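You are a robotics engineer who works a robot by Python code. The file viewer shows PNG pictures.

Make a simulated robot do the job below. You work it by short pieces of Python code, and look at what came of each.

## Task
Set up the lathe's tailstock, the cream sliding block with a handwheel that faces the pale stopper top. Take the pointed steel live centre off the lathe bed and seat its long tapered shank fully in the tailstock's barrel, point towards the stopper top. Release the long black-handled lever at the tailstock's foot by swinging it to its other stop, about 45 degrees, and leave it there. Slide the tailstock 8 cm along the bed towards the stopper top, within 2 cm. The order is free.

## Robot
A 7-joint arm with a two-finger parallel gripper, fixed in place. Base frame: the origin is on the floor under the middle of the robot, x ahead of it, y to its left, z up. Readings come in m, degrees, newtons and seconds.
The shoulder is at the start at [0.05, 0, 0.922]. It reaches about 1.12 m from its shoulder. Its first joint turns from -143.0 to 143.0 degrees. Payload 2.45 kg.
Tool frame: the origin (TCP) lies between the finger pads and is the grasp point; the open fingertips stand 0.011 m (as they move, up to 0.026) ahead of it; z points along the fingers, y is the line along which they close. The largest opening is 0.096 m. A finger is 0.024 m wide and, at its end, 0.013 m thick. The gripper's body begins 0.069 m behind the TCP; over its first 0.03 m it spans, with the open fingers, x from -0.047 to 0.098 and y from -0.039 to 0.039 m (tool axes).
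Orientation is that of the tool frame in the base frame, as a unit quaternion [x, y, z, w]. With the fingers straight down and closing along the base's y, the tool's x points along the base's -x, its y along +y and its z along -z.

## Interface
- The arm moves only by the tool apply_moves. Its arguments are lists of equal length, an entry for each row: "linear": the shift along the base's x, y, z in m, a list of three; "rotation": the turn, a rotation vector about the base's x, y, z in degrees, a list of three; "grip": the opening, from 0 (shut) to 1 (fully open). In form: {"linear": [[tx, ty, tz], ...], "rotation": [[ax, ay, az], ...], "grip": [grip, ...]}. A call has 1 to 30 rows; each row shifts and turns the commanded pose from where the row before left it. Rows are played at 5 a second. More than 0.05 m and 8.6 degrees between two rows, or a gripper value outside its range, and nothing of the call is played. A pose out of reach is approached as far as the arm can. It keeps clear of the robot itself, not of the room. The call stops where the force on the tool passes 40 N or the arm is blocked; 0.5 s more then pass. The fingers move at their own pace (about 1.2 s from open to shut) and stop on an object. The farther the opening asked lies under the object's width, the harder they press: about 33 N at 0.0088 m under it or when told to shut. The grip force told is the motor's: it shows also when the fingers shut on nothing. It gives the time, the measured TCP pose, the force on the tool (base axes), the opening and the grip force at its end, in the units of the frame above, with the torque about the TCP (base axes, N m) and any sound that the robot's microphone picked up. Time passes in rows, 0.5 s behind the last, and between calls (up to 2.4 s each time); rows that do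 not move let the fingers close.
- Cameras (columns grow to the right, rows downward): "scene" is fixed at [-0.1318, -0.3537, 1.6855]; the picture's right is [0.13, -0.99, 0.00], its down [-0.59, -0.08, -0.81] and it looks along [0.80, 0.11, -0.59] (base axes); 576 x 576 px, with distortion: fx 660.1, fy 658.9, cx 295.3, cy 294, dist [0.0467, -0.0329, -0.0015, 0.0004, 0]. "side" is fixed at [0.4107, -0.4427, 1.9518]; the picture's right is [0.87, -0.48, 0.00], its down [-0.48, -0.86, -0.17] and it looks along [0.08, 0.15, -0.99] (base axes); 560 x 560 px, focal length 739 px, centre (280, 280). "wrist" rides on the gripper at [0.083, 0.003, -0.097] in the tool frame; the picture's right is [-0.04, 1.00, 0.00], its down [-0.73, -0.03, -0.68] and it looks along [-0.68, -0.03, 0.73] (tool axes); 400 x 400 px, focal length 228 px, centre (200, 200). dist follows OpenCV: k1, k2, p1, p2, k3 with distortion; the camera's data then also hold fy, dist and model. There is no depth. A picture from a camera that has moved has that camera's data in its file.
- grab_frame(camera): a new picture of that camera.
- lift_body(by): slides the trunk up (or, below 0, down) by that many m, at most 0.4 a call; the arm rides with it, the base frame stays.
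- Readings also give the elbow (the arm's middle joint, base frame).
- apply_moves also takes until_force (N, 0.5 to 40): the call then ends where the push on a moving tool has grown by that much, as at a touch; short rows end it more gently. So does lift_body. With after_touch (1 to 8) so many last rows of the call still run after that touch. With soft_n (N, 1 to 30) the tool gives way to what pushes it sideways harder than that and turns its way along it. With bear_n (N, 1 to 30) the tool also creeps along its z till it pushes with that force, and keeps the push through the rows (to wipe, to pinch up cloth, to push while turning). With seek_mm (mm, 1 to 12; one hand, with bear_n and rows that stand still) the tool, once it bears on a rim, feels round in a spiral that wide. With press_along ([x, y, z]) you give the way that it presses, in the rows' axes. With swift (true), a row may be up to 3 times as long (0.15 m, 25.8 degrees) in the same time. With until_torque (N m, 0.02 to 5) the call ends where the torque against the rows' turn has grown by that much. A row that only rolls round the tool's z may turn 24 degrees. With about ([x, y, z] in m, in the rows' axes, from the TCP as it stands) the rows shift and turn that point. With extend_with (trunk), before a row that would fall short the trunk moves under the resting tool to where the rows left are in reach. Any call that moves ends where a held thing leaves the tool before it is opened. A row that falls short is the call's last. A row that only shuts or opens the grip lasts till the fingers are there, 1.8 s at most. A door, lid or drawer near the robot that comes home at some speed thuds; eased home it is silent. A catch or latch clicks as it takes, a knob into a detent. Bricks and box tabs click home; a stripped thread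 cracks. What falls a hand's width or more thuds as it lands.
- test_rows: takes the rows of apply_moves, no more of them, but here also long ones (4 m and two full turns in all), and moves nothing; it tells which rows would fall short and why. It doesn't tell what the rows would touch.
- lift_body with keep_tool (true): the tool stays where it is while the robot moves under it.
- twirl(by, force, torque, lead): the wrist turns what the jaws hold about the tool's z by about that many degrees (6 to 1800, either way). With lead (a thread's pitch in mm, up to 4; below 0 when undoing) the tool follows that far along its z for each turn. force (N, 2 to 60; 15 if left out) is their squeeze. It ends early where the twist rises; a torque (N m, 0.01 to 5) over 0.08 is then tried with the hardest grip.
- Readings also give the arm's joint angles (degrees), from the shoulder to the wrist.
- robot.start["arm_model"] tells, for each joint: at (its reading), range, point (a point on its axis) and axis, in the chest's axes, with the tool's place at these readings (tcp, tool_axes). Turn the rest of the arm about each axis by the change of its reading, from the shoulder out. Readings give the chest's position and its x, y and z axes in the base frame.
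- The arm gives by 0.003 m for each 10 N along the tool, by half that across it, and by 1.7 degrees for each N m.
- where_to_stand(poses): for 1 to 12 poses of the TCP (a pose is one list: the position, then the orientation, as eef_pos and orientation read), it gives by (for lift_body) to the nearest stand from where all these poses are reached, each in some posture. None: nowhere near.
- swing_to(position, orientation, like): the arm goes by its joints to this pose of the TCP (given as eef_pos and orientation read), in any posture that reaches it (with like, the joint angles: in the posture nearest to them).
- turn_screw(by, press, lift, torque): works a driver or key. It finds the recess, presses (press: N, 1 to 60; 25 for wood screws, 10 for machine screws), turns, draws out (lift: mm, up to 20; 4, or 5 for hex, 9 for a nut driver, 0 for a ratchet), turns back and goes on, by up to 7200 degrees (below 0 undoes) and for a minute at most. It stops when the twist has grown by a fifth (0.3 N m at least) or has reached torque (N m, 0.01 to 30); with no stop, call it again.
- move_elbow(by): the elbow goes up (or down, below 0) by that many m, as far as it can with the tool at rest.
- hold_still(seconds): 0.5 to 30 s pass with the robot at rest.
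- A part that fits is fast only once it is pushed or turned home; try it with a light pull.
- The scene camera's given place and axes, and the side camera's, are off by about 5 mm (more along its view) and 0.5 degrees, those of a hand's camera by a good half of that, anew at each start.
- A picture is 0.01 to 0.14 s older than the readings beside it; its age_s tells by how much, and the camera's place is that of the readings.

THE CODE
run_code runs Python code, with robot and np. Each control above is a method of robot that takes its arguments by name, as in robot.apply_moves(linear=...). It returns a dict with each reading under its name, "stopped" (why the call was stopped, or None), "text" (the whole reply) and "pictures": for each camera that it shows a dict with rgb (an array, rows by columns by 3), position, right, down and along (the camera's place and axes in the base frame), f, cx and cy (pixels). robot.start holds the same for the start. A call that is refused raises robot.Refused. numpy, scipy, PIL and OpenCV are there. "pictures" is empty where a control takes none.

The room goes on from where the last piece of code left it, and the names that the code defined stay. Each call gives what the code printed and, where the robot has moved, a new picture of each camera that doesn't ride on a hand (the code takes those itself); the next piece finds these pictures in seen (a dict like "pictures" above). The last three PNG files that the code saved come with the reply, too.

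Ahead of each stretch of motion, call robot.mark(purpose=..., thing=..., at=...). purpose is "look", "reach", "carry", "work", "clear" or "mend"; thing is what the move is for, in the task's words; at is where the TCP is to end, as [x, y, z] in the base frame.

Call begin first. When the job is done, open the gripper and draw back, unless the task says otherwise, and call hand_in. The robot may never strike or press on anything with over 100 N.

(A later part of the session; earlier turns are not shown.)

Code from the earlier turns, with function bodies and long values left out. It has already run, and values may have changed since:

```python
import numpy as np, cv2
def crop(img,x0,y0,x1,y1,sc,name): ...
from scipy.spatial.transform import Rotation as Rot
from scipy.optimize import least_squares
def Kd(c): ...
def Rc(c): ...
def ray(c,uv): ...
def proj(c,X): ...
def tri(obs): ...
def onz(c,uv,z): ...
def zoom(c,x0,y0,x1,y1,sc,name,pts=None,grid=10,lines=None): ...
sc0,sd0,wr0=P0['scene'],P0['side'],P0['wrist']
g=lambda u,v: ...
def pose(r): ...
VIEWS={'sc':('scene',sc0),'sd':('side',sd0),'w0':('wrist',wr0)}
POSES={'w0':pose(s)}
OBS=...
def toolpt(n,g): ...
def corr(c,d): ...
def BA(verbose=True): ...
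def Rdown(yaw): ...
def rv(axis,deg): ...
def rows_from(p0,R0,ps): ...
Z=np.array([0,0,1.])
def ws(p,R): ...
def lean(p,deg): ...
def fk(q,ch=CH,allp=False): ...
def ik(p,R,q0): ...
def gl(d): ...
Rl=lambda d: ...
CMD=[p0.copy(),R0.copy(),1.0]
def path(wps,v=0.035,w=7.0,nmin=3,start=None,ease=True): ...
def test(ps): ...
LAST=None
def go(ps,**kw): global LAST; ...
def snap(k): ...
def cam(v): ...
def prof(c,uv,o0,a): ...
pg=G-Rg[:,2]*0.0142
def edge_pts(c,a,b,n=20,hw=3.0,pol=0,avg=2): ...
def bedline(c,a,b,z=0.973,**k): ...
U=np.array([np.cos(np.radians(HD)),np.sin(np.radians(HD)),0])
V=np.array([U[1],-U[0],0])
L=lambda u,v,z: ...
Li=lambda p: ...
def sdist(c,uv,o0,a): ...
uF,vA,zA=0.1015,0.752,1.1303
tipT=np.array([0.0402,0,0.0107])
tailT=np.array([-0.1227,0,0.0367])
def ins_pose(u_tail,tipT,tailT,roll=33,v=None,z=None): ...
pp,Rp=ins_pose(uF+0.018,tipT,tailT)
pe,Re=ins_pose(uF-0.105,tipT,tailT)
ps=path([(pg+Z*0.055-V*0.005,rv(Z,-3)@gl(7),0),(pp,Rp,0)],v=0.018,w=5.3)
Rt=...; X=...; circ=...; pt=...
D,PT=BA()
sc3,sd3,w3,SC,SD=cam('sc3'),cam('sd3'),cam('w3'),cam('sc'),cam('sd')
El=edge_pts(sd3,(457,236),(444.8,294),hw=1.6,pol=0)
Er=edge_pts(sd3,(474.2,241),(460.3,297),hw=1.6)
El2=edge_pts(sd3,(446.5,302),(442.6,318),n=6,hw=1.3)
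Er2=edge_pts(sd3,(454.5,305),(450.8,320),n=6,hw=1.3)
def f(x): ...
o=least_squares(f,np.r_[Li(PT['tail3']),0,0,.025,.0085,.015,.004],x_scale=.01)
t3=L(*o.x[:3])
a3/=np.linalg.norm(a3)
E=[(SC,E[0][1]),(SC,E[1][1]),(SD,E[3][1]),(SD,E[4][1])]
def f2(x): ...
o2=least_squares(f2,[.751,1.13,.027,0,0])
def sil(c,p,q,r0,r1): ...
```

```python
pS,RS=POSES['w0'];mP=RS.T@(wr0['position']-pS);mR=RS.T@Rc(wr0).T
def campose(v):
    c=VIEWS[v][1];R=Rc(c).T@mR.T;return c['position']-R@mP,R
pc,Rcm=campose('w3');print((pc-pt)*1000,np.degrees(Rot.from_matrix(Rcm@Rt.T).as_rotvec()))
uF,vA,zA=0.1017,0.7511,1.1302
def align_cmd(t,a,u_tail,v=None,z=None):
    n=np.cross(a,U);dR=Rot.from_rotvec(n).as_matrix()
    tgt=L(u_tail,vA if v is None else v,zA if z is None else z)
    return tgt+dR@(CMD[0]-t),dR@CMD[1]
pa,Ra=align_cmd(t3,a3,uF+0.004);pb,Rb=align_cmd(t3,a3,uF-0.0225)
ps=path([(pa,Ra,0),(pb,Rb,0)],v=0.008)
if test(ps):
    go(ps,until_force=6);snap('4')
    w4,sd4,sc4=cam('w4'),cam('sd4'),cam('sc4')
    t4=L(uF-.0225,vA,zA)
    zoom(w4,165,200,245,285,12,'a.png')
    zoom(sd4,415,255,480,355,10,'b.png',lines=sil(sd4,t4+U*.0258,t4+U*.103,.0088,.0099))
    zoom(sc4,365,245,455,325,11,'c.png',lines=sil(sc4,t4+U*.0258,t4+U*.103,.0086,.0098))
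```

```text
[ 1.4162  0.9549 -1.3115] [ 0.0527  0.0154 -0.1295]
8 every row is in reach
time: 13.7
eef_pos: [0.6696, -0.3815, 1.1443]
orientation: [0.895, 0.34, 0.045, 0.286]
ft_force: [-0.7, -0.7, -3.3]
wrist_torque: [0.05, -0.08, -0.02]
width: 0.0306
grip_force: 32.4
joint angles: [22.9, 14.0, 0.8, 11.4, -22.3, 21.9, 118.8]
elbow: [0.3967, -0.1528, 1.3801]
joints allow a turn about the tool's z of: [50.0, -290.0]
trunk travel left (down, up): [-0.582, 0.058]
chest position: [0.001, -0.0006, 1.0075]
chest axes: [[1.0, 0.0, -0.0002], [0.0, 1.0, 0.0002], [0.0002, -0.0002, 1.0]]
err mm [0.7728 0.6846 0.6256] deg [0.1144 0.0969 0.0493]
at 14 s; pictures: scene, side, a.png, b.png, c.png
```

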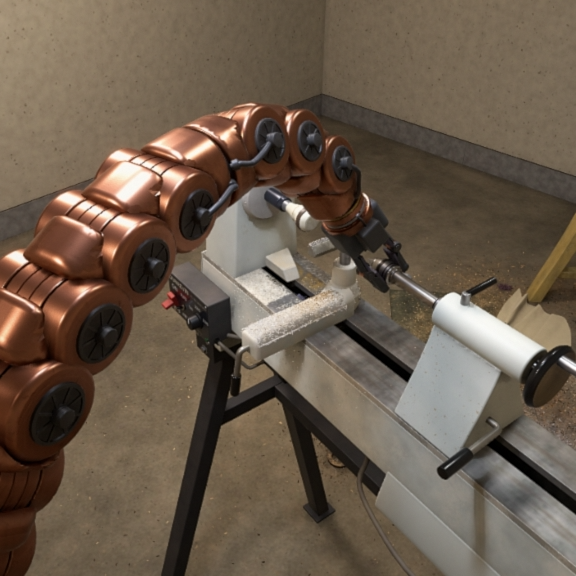

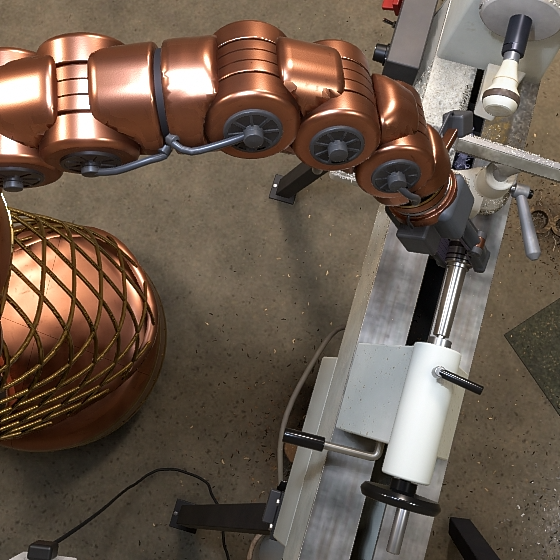

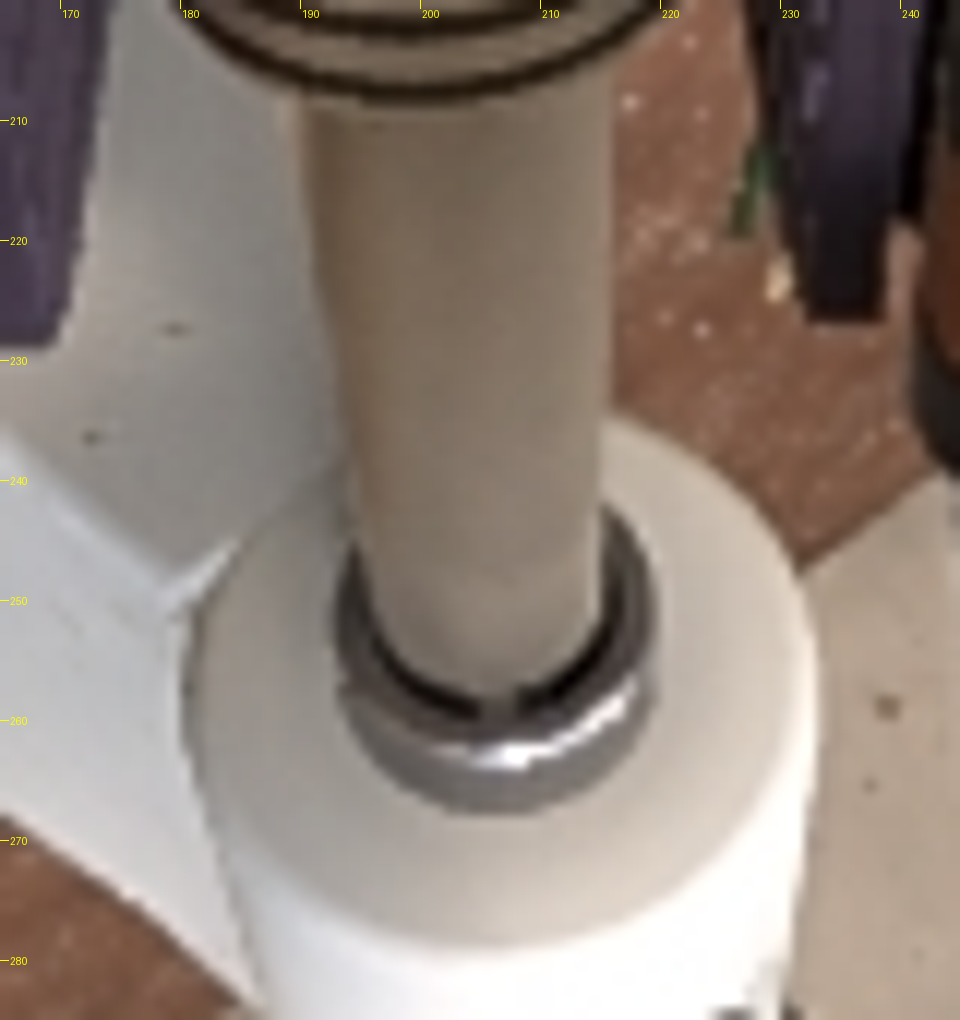

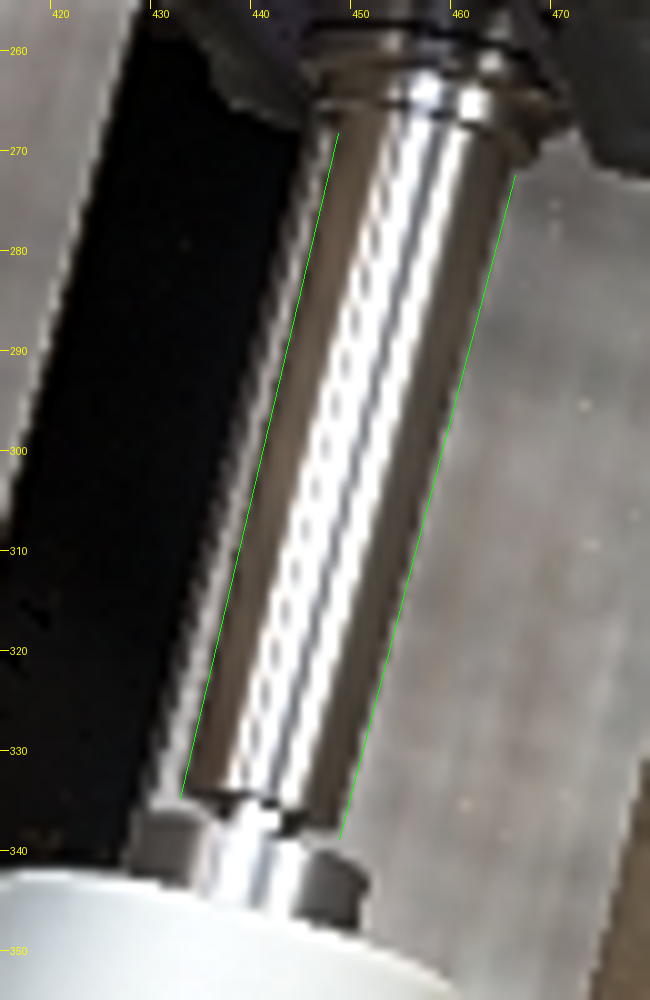

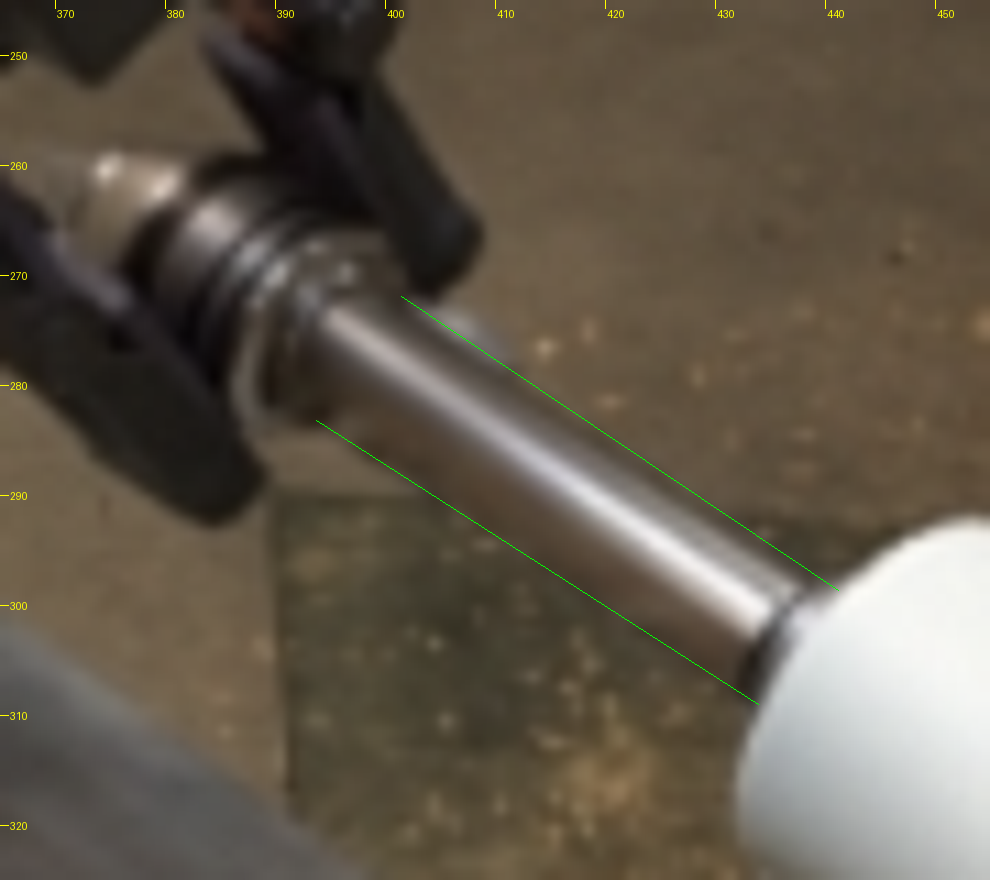

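```python
pstart=CMD[0].copy();Rin=CMD[1].copy();m4=pose(LAST)[0]
ps=[(pstart+Rin[:,1]*0.0004-U*0.002,Rin,0)]+[(pstart+Rin[:,1]*0.0004-U*d,Rin,0) for d in np.linspace(0.006,0.088,18)]
if test(ps):
    robot.mark(purpose='carry',thing='live centre',at=(pstart-U*0.082).tolist())
    go(ps,until_force=10);snap('5')
    print('went',Li(pose(LAST)[0]-m4)*1000,'F',Li(np.array(LAST['ft_force'])))
    zoom(cam('w5'),100,90,300,310,5,'a.png')
    zoom(cam('sd5'),400,280,490,380,10,'b.png')
    zoom(cam('sc5'),380,245,480,335,10,'c.png')
```

```text
19 every row is in reach
time: 18.0
eef_pos: [0.6152, -0.4372, 1.1437]
orientation: [0.894, 0.342, 0.043, 0.288]
ft_force: [1.8, 2.1, -4.2]
wrist_torque: [-0.08, 0.01, 0.17]
width: 0.0306
grip_force: 32.9
joint angles: [26.4, 12.5, 3.4, 13.5, -24.2, 19.8, 113.1]
elbow: [0.3529, -0.1888, 1.3901]
joints allow a turn about the tool's z of: [60.0, -280.0]
trunk travel left (down, up): [-0.582, 0.058]
chest position: [0.0012, -0.0006, 1.0075]
chest axes: [[1.0, -0.0004, -0.0003], [0.0004, 1.0, 0.0001], [0.0003, -0.0001, 1.0]]
heard: snap
stopped in row 19: the force on the tool changed by as much as was asked; the commanded pose now lies on the row's line, as far along as the tool got
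err mm [ 8.42    7.3976 -0.1922] deg [-0.2115  0.2847  0.2169]
went [-77.8516   0.9872  -0.6   ] F [ 2.7575 -0.2145 -4.2   ]
at 18 s; pictures: scene, side, a.png, b.png, c.png
```

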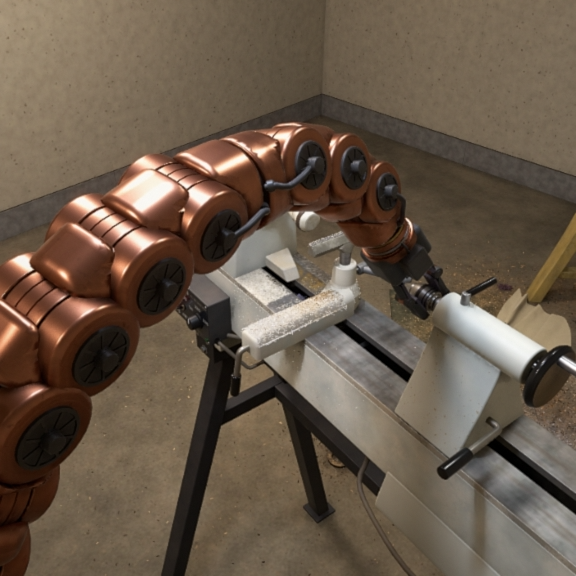

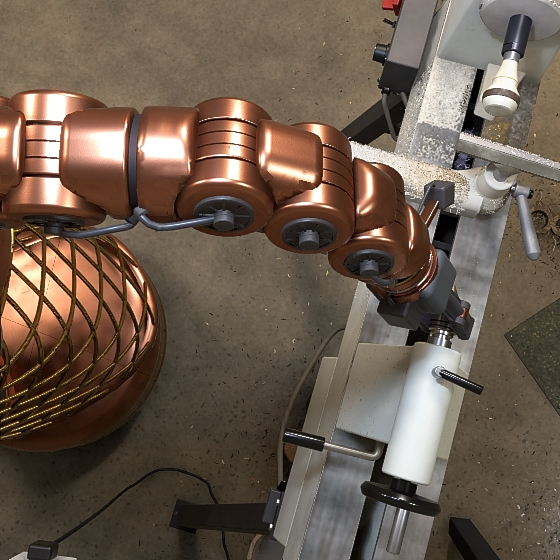

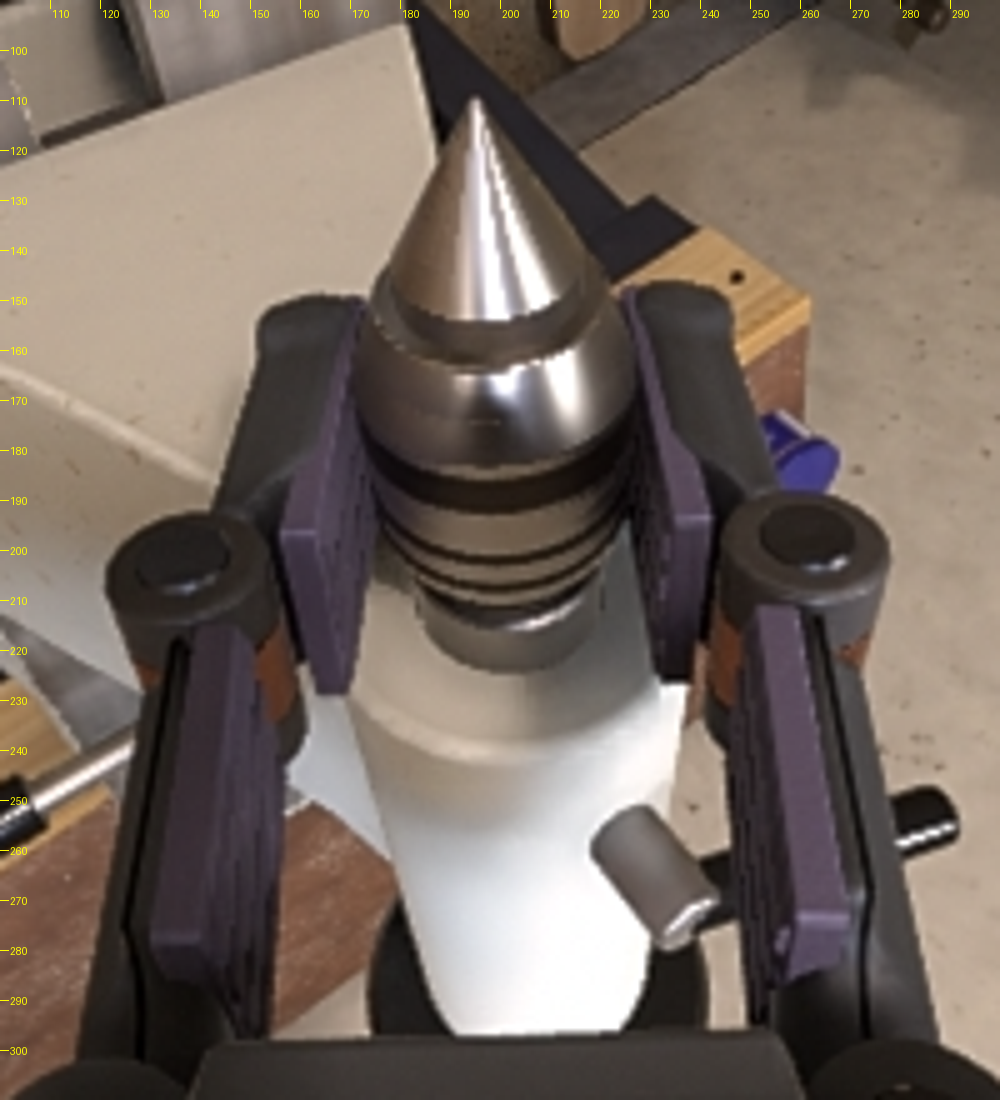

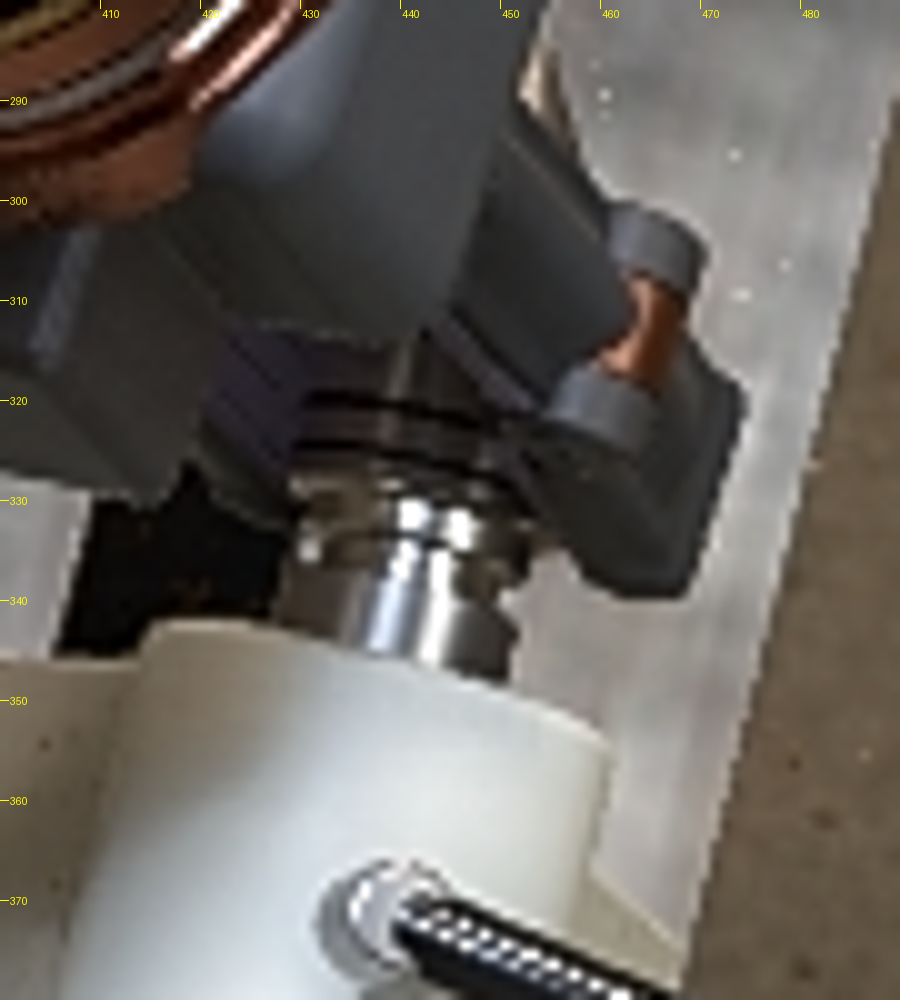

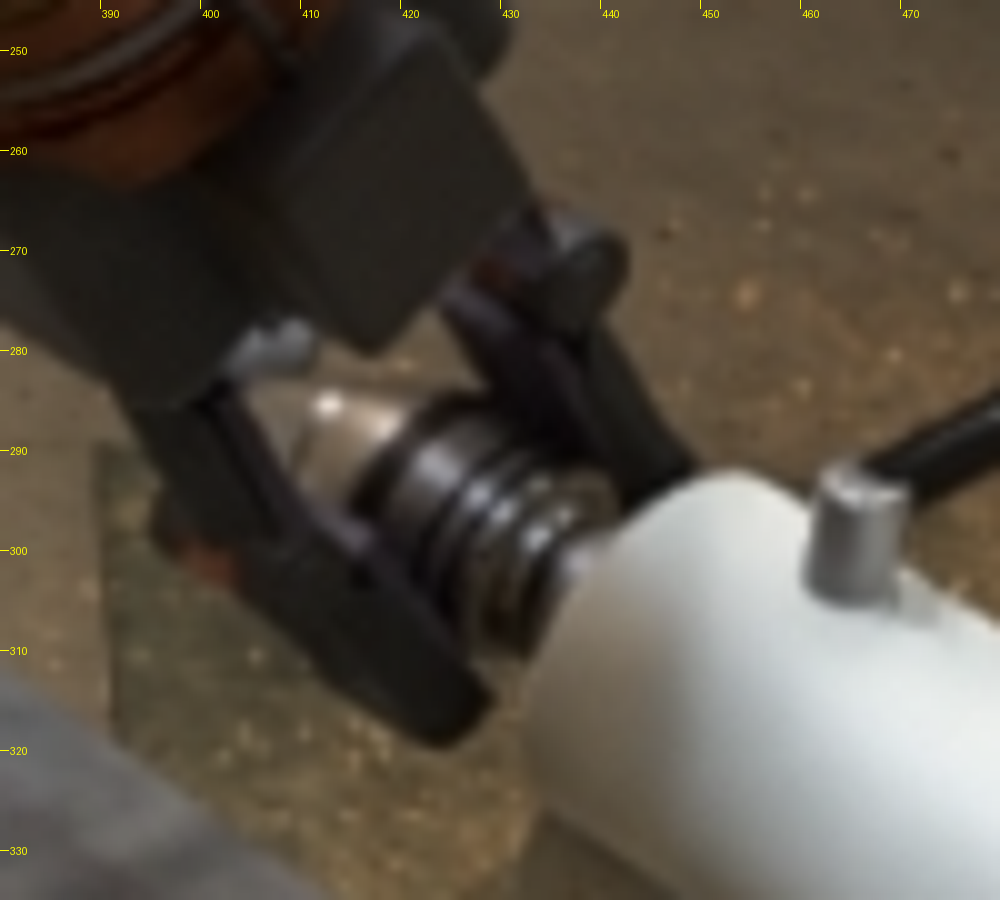

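```python
m5=pose(LAST)[0]
robot.mark(purpose='work',thing='live centre',at=(m5-U*0.002).tolist())
pc_,Rc_=CMD[0].copy(),CMD[1].copy()
go([(pc_-U*d,Rc_,0) for d in (0.001,0.002,0.003,0.0035,0.0035,0.0035)],until_force=25)
print('went',Li(pose(LAST)[0]-m5)*1000,'F',Li(np.array(LAST['ft_force'])))
snap('6')
zoom(cam('w6'),100,90,300,310,5,'a.png')
zoom(cam('sd6'),400,280,490,380,10,'b.png')
```

```text
time: 19.4
eef_pos: [0.6152, -0.4372, 1.1437]
orientation: [0.894, 0.342, 0.043, 0.287]
ft_force: [7.6, 3.5, -6.2]
mean force: [7.23, 3.5, -6.23]
wrist_torque: [-0.14, 0.06, 0.12]
width: 0.0306
grip_force: 33.1
joint angles: [26.5, 12.5, 3.4, 13.6, -24.2, 19.8, 113.0]
elbow: [0.3561, -0.1892, 1.3932]
joints allow a turn about the tool's z of: [60.0, -280.0]
trunk travel left (down, up): [-0.582, 0.058]
chest position: [-0.0003, 0.0008, 1.0077]
chest axes: [[1.0, 0.0003, -0.0007], [-0.0003, 1.0, -0.0001], [0.0007, 0.0001, 1.0]]
err mm [2.477  2.4727 0.    ] deg [0.1024 0.0392 0.0049]
went [0. 0. 0.] F [ 7.8514  2.8923 -6.2   ]
at 19 s; pictures: scene, side, a.png, b.png
```

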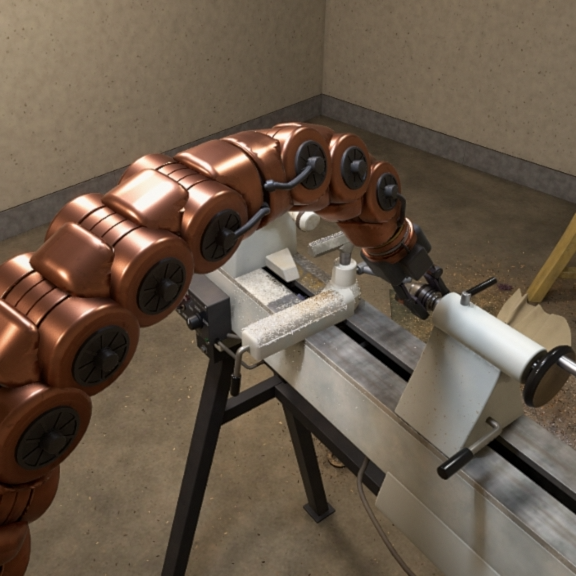

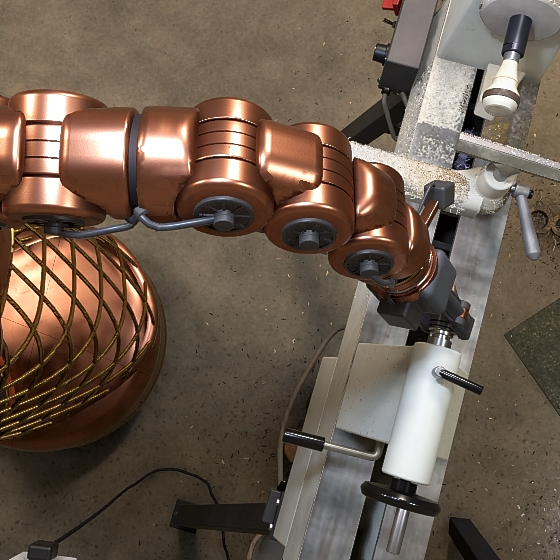

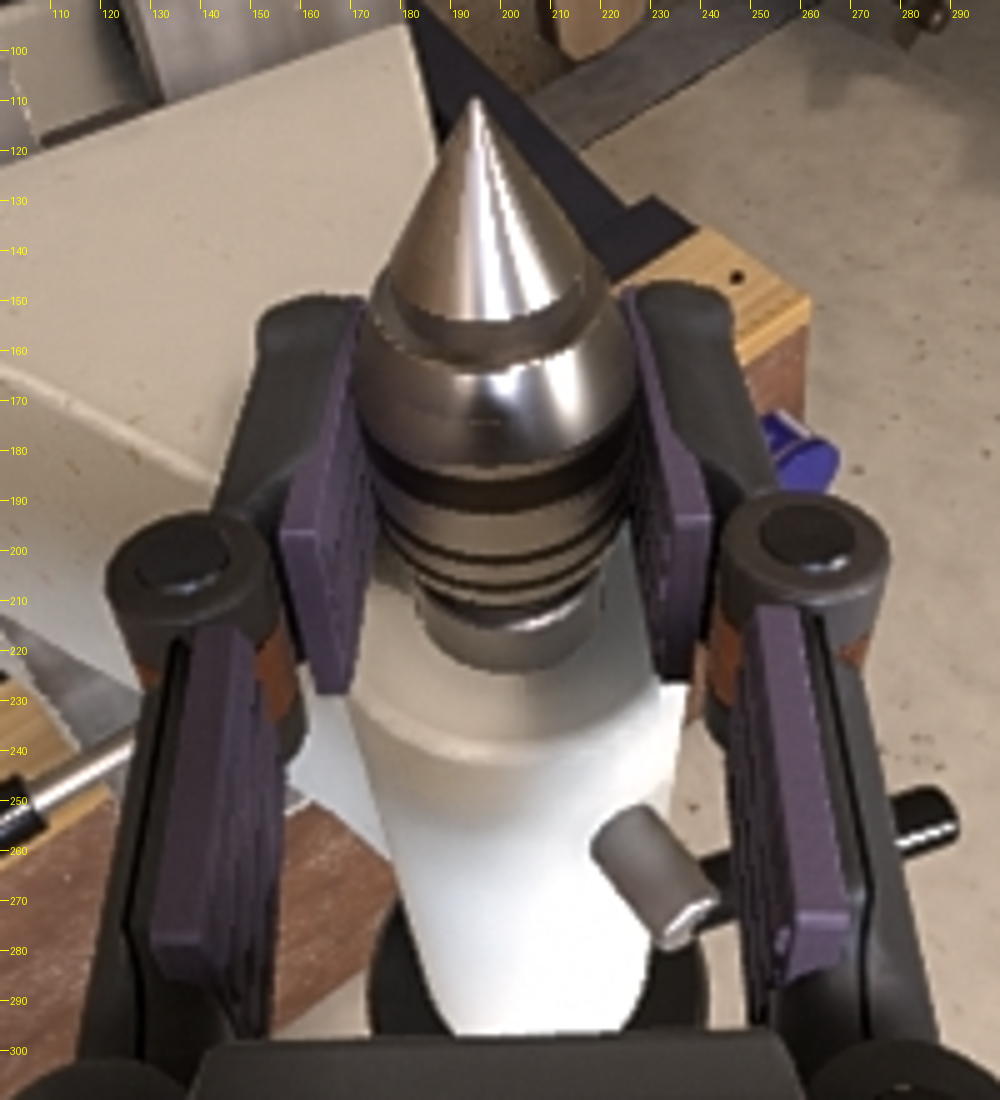

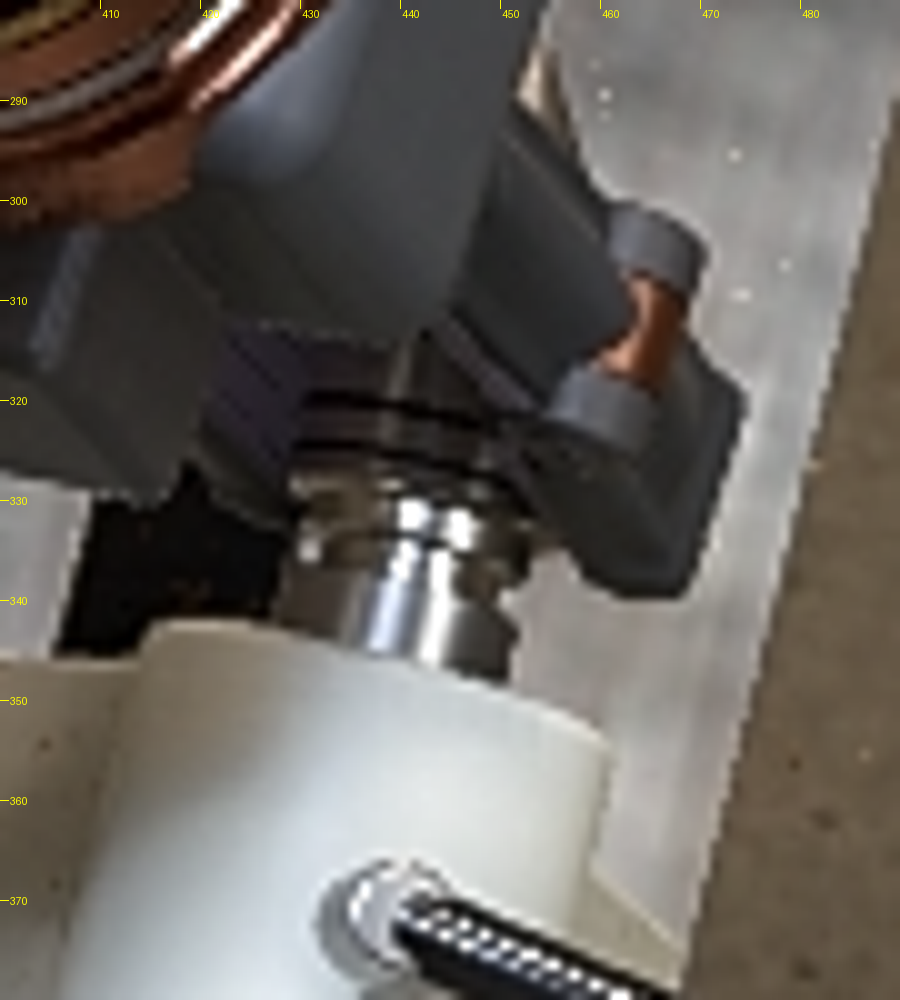

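```python
pc2=CMD[0].copy()
go([(pc2-U*d,Rc_,0) for d in (0.002,0.004,0.006,0.0075,0.0085,0.0085,0.0085)],until_force=18)
print('went',Li(pose(LAST)[0]-m5)*1000,'F',Li(np.array(LAST['ft_force'])))
snap('7')
zoom(cam('w7'),100,90,300,310,5,'a.png')
zoom(cam('sd7'),400,280,490,380,10,'b.png')
```

```text
time: 21.3
eef_pos: [0.6139, -0.4386, 1.1432]
orientation: [0.893, 0.345, 0.05, 0.286]
ft_force: [3.8, 3.2, -1.3]
mean force: [20.73, 15.65, -6.56]
wrist_torque: [0.11, 0.04, 0.0]
width: 0.0306
grip_force: 33.1
joint angles: [26.3, 12.4, 3.8, 13.6, -23.9, 19.7, 112.3]
elbow: [0.3494, -0.1895, 1.3926]
joints allow a turn about the tool's z of: [60.0, -280.0]
trunk travel left (down, up): [-0.582, 0.058]
chest position: [-0.0007, 0.0009, 1.0078]
chest axes: [[1.0, -0.0014, -0.0004], [0.0014, 1.0, -0.0001], [0.0004, 0.0001, 1.0]]
stopped in row 7: the force on the tool changed by as much as was asked; the commanded pose now lies on the row's line, as far along as the tool got
err mm [ 7.1927  7.0779 -0.5   ] deg [ 0.4311 -0.5442  0.5869]
went [-1.9091  0.0724 -0.5   ] F [ 4.9501  0.4199 -1.3   ]
at 21 s; pictures: scene, side, a.png, b.png
```

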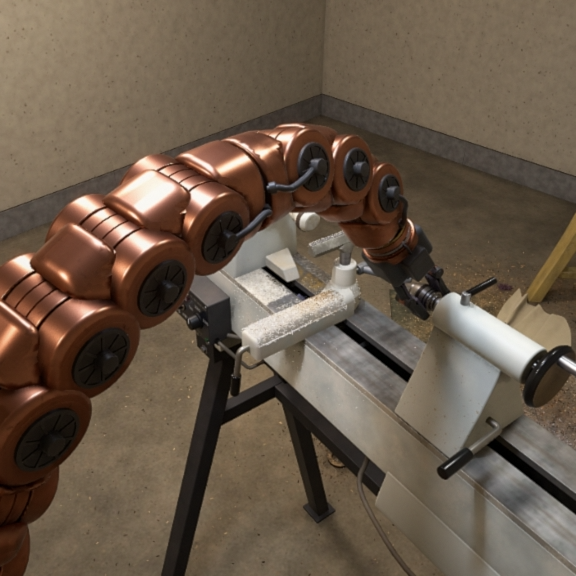

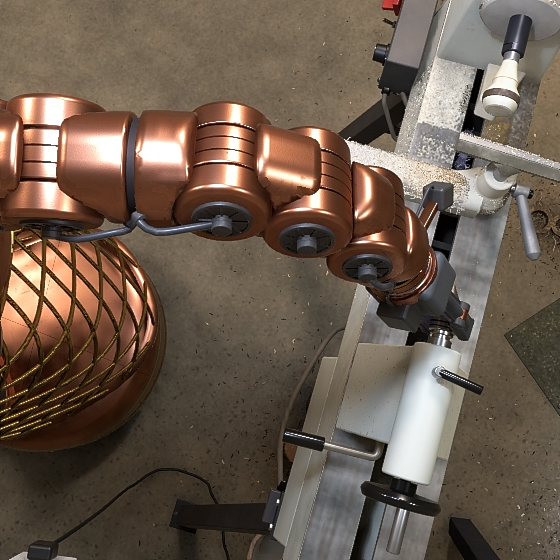

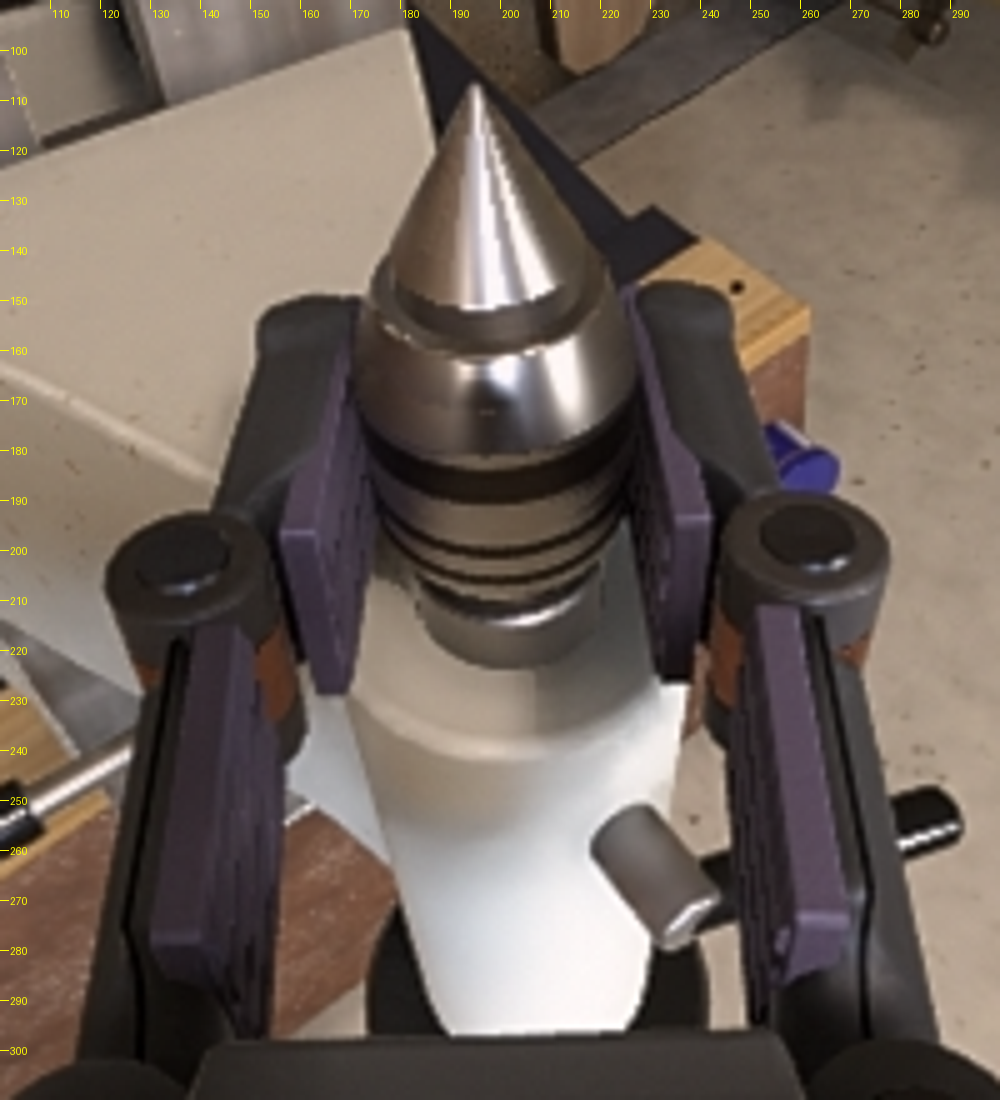

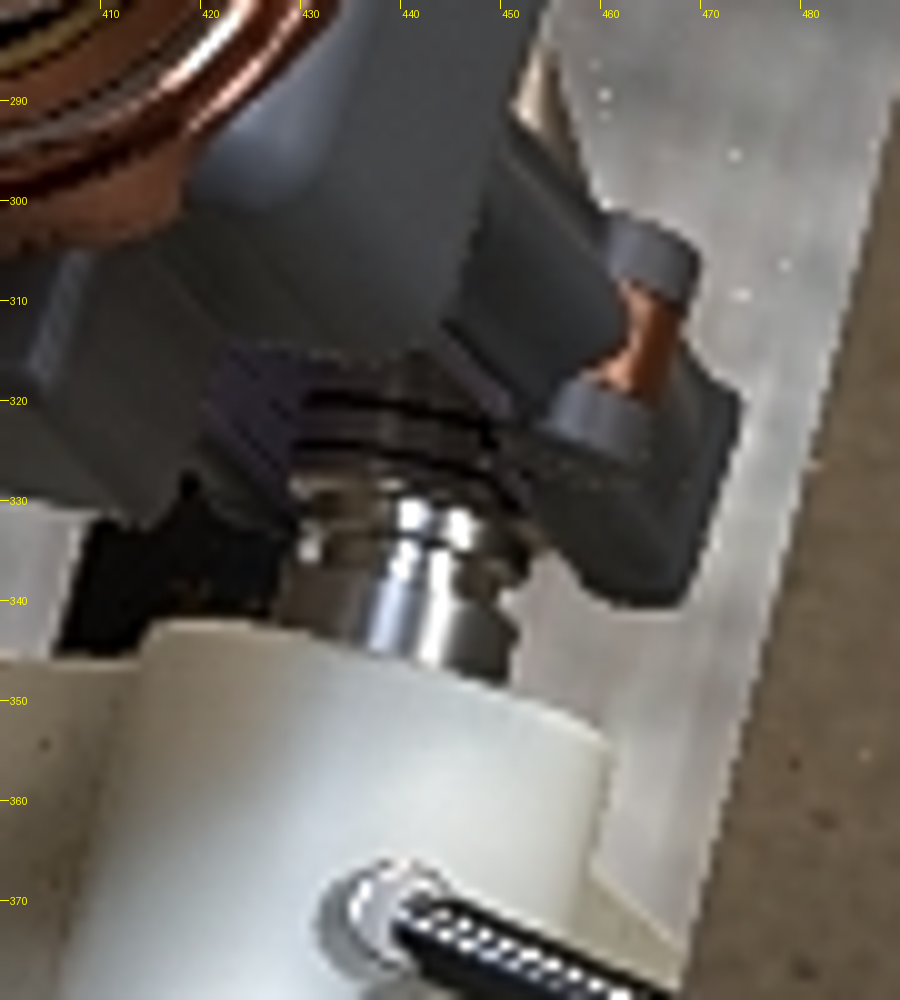

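```python
m7=pose(LAST)[0];pc3,Rc3=CMD[0].copy(),CMD[1].copy()
robot.mark(purpose='work',thing='live centre',at=m7.tolist())
go([(pc3+U*d,Rc3,0) for d in (0.0015,0.003,0.004,0.004,0.004)],until_force=11)
print('went',Li(pose(LAST)[0]-m7)*1000,'F',Li(np.array(LAST['ft_force'])))
snap('8')
zoom(cam('sd8'),400,280,490,380,10,'b.png')
zoom(cam('w8'),40,200,160,300,8,'a.png')
zoom(cam('sc8'),425,400,525,490,10,'c.png')
```

```text
time: 22.4
eef_pos: [0.614, -0.4385, 1.1432]
orientation: [0.893, 0.344, 0.048, 0.286]
ft_force: [-4.8, -4.0, -4.2]
mean force: [-4.39, -4.09, -4.5]
wrist_torque: [0.01, -0.01, 0.02]
width: 0.0306
grip_force: 33.6
joint angles: [26.3, 12.4, 3.7, 13.6, -24.0, 19.7, 112.5]
elbow: [0.3509, -0.1917, 1.3924]
joints allow a turn about the tool's z of: [60.0, -280.0]
trunk travel left (down, up): [-0.582, 0.058]
chest position: [-0.0002, 0.0004, 1.0077]
chest axes: [[1.0, -0.0005, 0.0001], [0.0005, 1.0, 0.0004], [-0.0001, -0.0004, 1.0]]
err mm [-2.7309 -2.726   0.    ] deg [-0.0733  0.1718 -0.1678]
went [ 0.1414 -0.0001  0.    ] F [-6.223  -0.5603 -4.2   ]
at 22 s; pictures: scene, side, b.png, a.png, c.png
```

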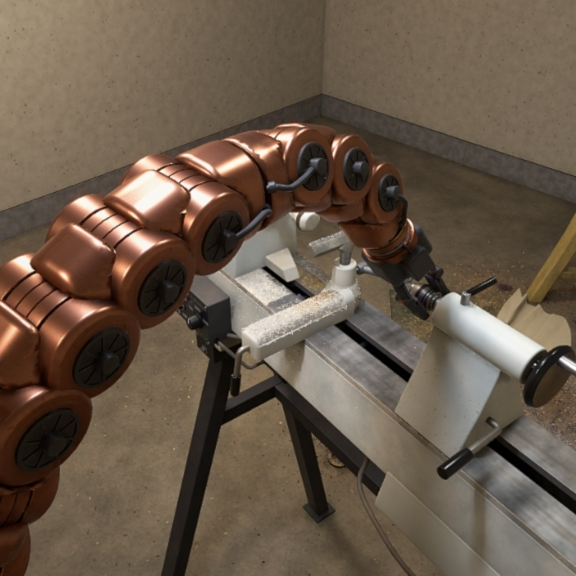

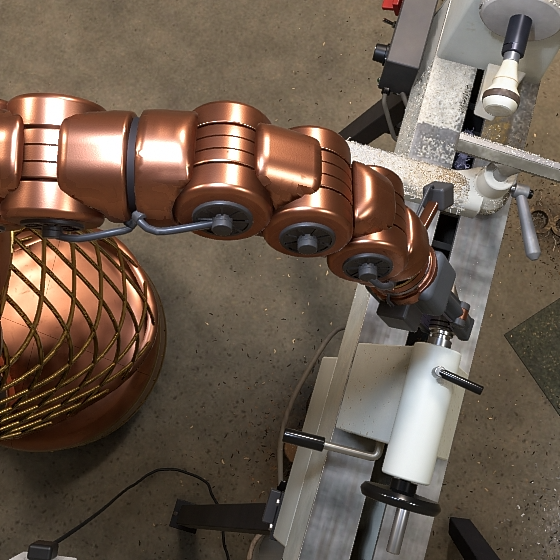

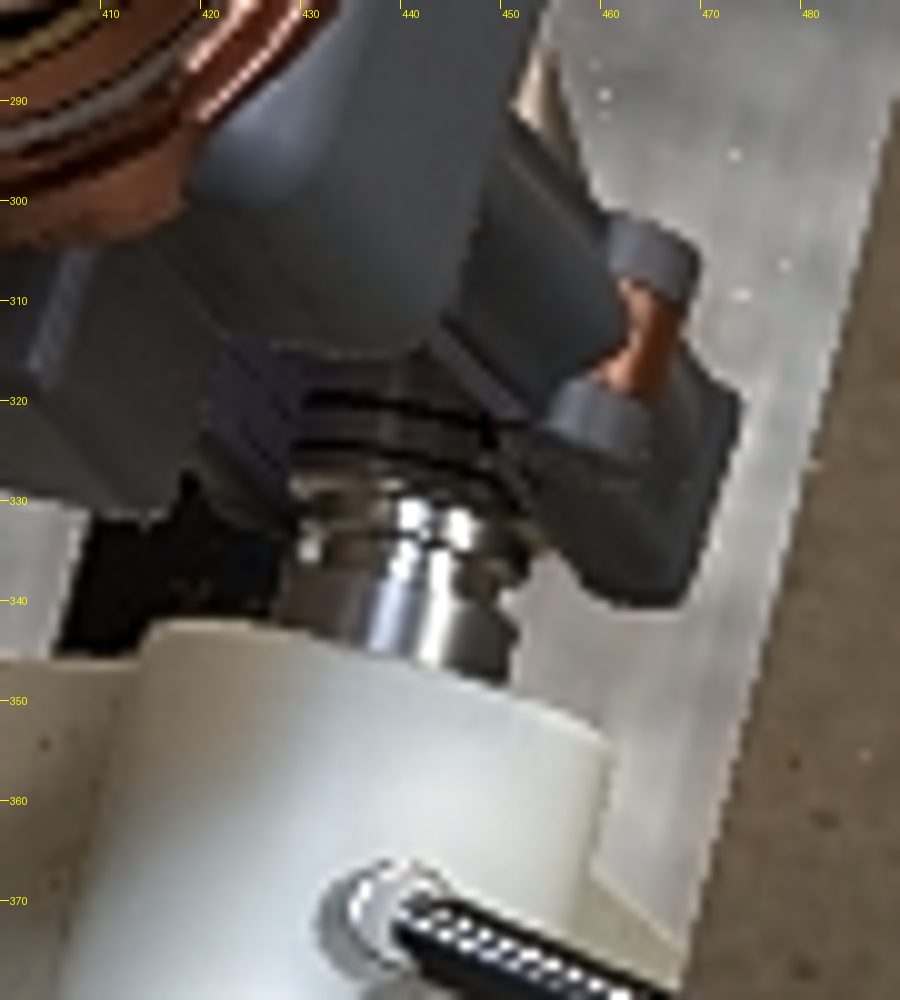

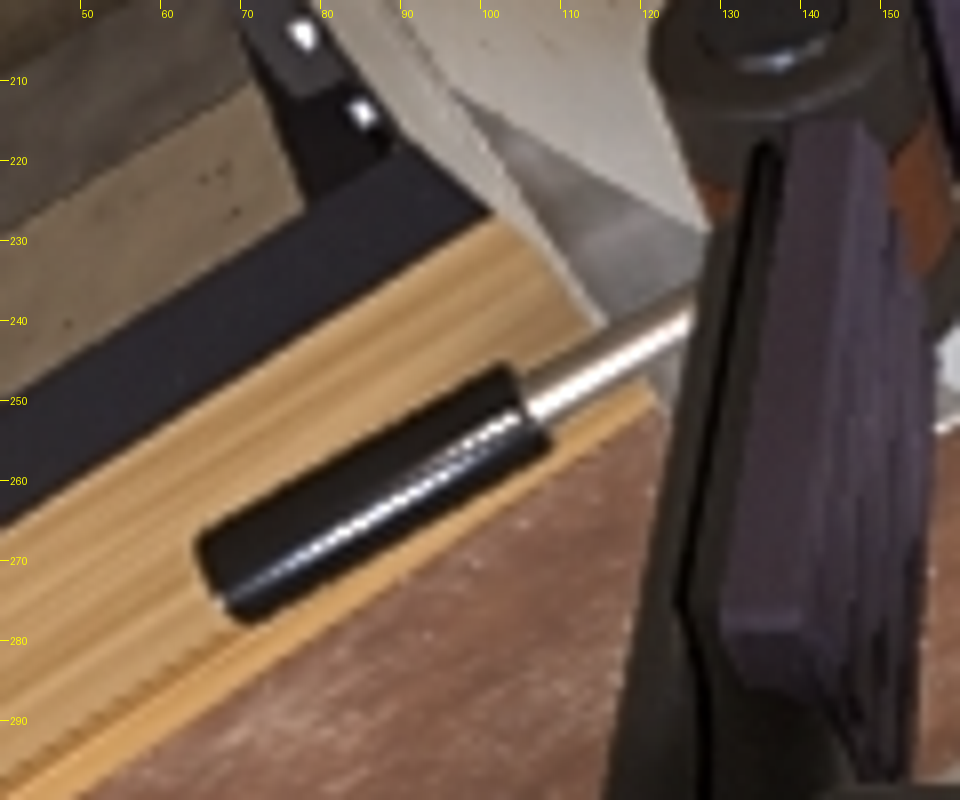

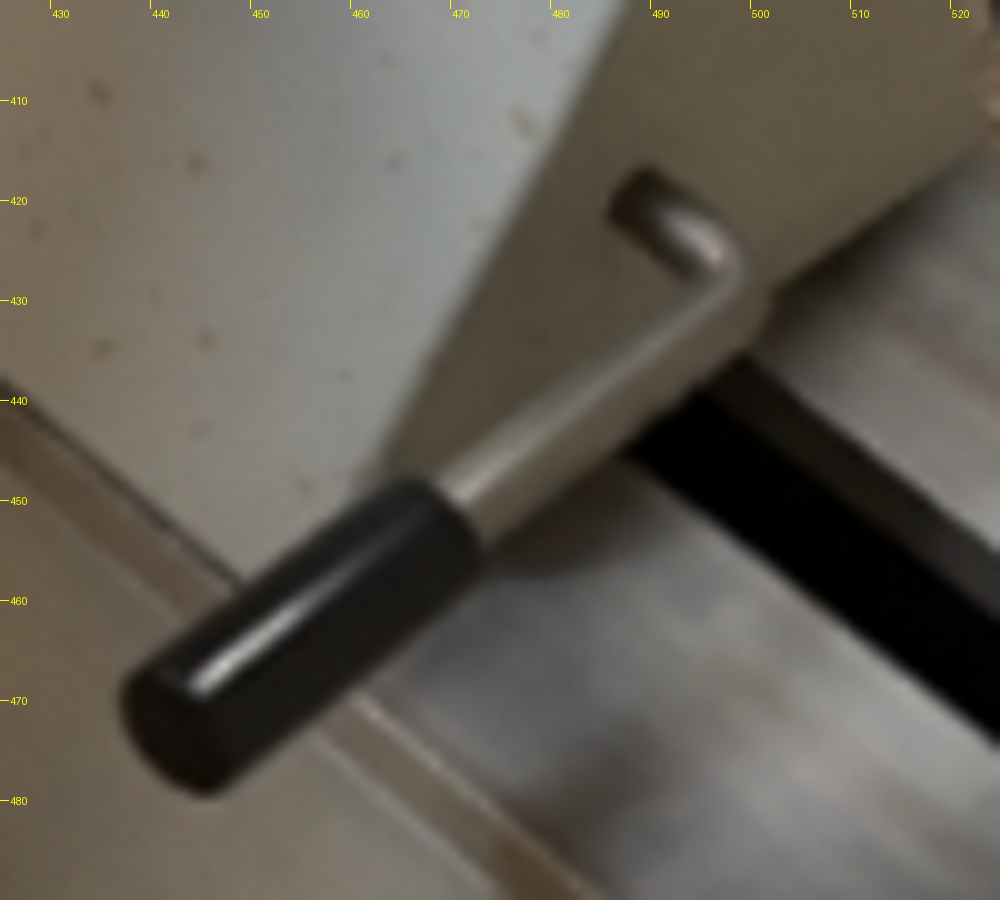

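```python
w8=cam('w8')
le,e1=tri([(SC,(442.6,473)),(SD,(283.7,434.8)),(w8,(67.5,273.2))]);ls,e2=tri([(SC,(468,453)),(SD,(323.2,444.3)),(w8,(105.3,250.4))])
lb,e3=tri([(SC,(499.5,428.8)),(SD,(376.5,457.5))]);lf,e4=tri([(SC,(489,420.3)),(SD,(380.6,439))])
for a,e in((le,e1),(ls,e2),(lb,e3),(lf,e4)):print(Li(a),e)
print('rear foot',Li(tri([(SD,(335.5,427.5)),(w8,(96.5,211.3))])[0]))
print('wheel',[prof(SD,uv,L(0,vA,zA),U) for uv in [(360.5,488),(440.5,509.5),(364,481),(433,516)]])
```

```text
[-0.0465  0.6149  1.0262] [array([-1.3,  1. ]), array([-0.1, -0.9]), array([2.4, 0.2])]
[-0.0441  0.6643  1.0249] [array([-1.1,  1.2]), array([ 0.1, -0.8]), array([1.9, 0.4])]
[-0.0421  0.7302  1.0257] [array([0.2, 0. ]), array([-0.1, -0.2])]
[-0.0216  0.7309  1.024 ] [array([-1.7, -0.4]), array([0.6, 1.8])]
rear foot [-0.0217  0.6761  0.9741]
wheel [(np.float64(-75.1), np.float64(-42.9)), (np.float64(-71.9), np.float64(42.4)), (np.float64(-67.1), np.float64(-41.2)), (np.float64(-80.5), np.float64(36.6))]
at 22 s; pictures: none, as the robot has not moved
```

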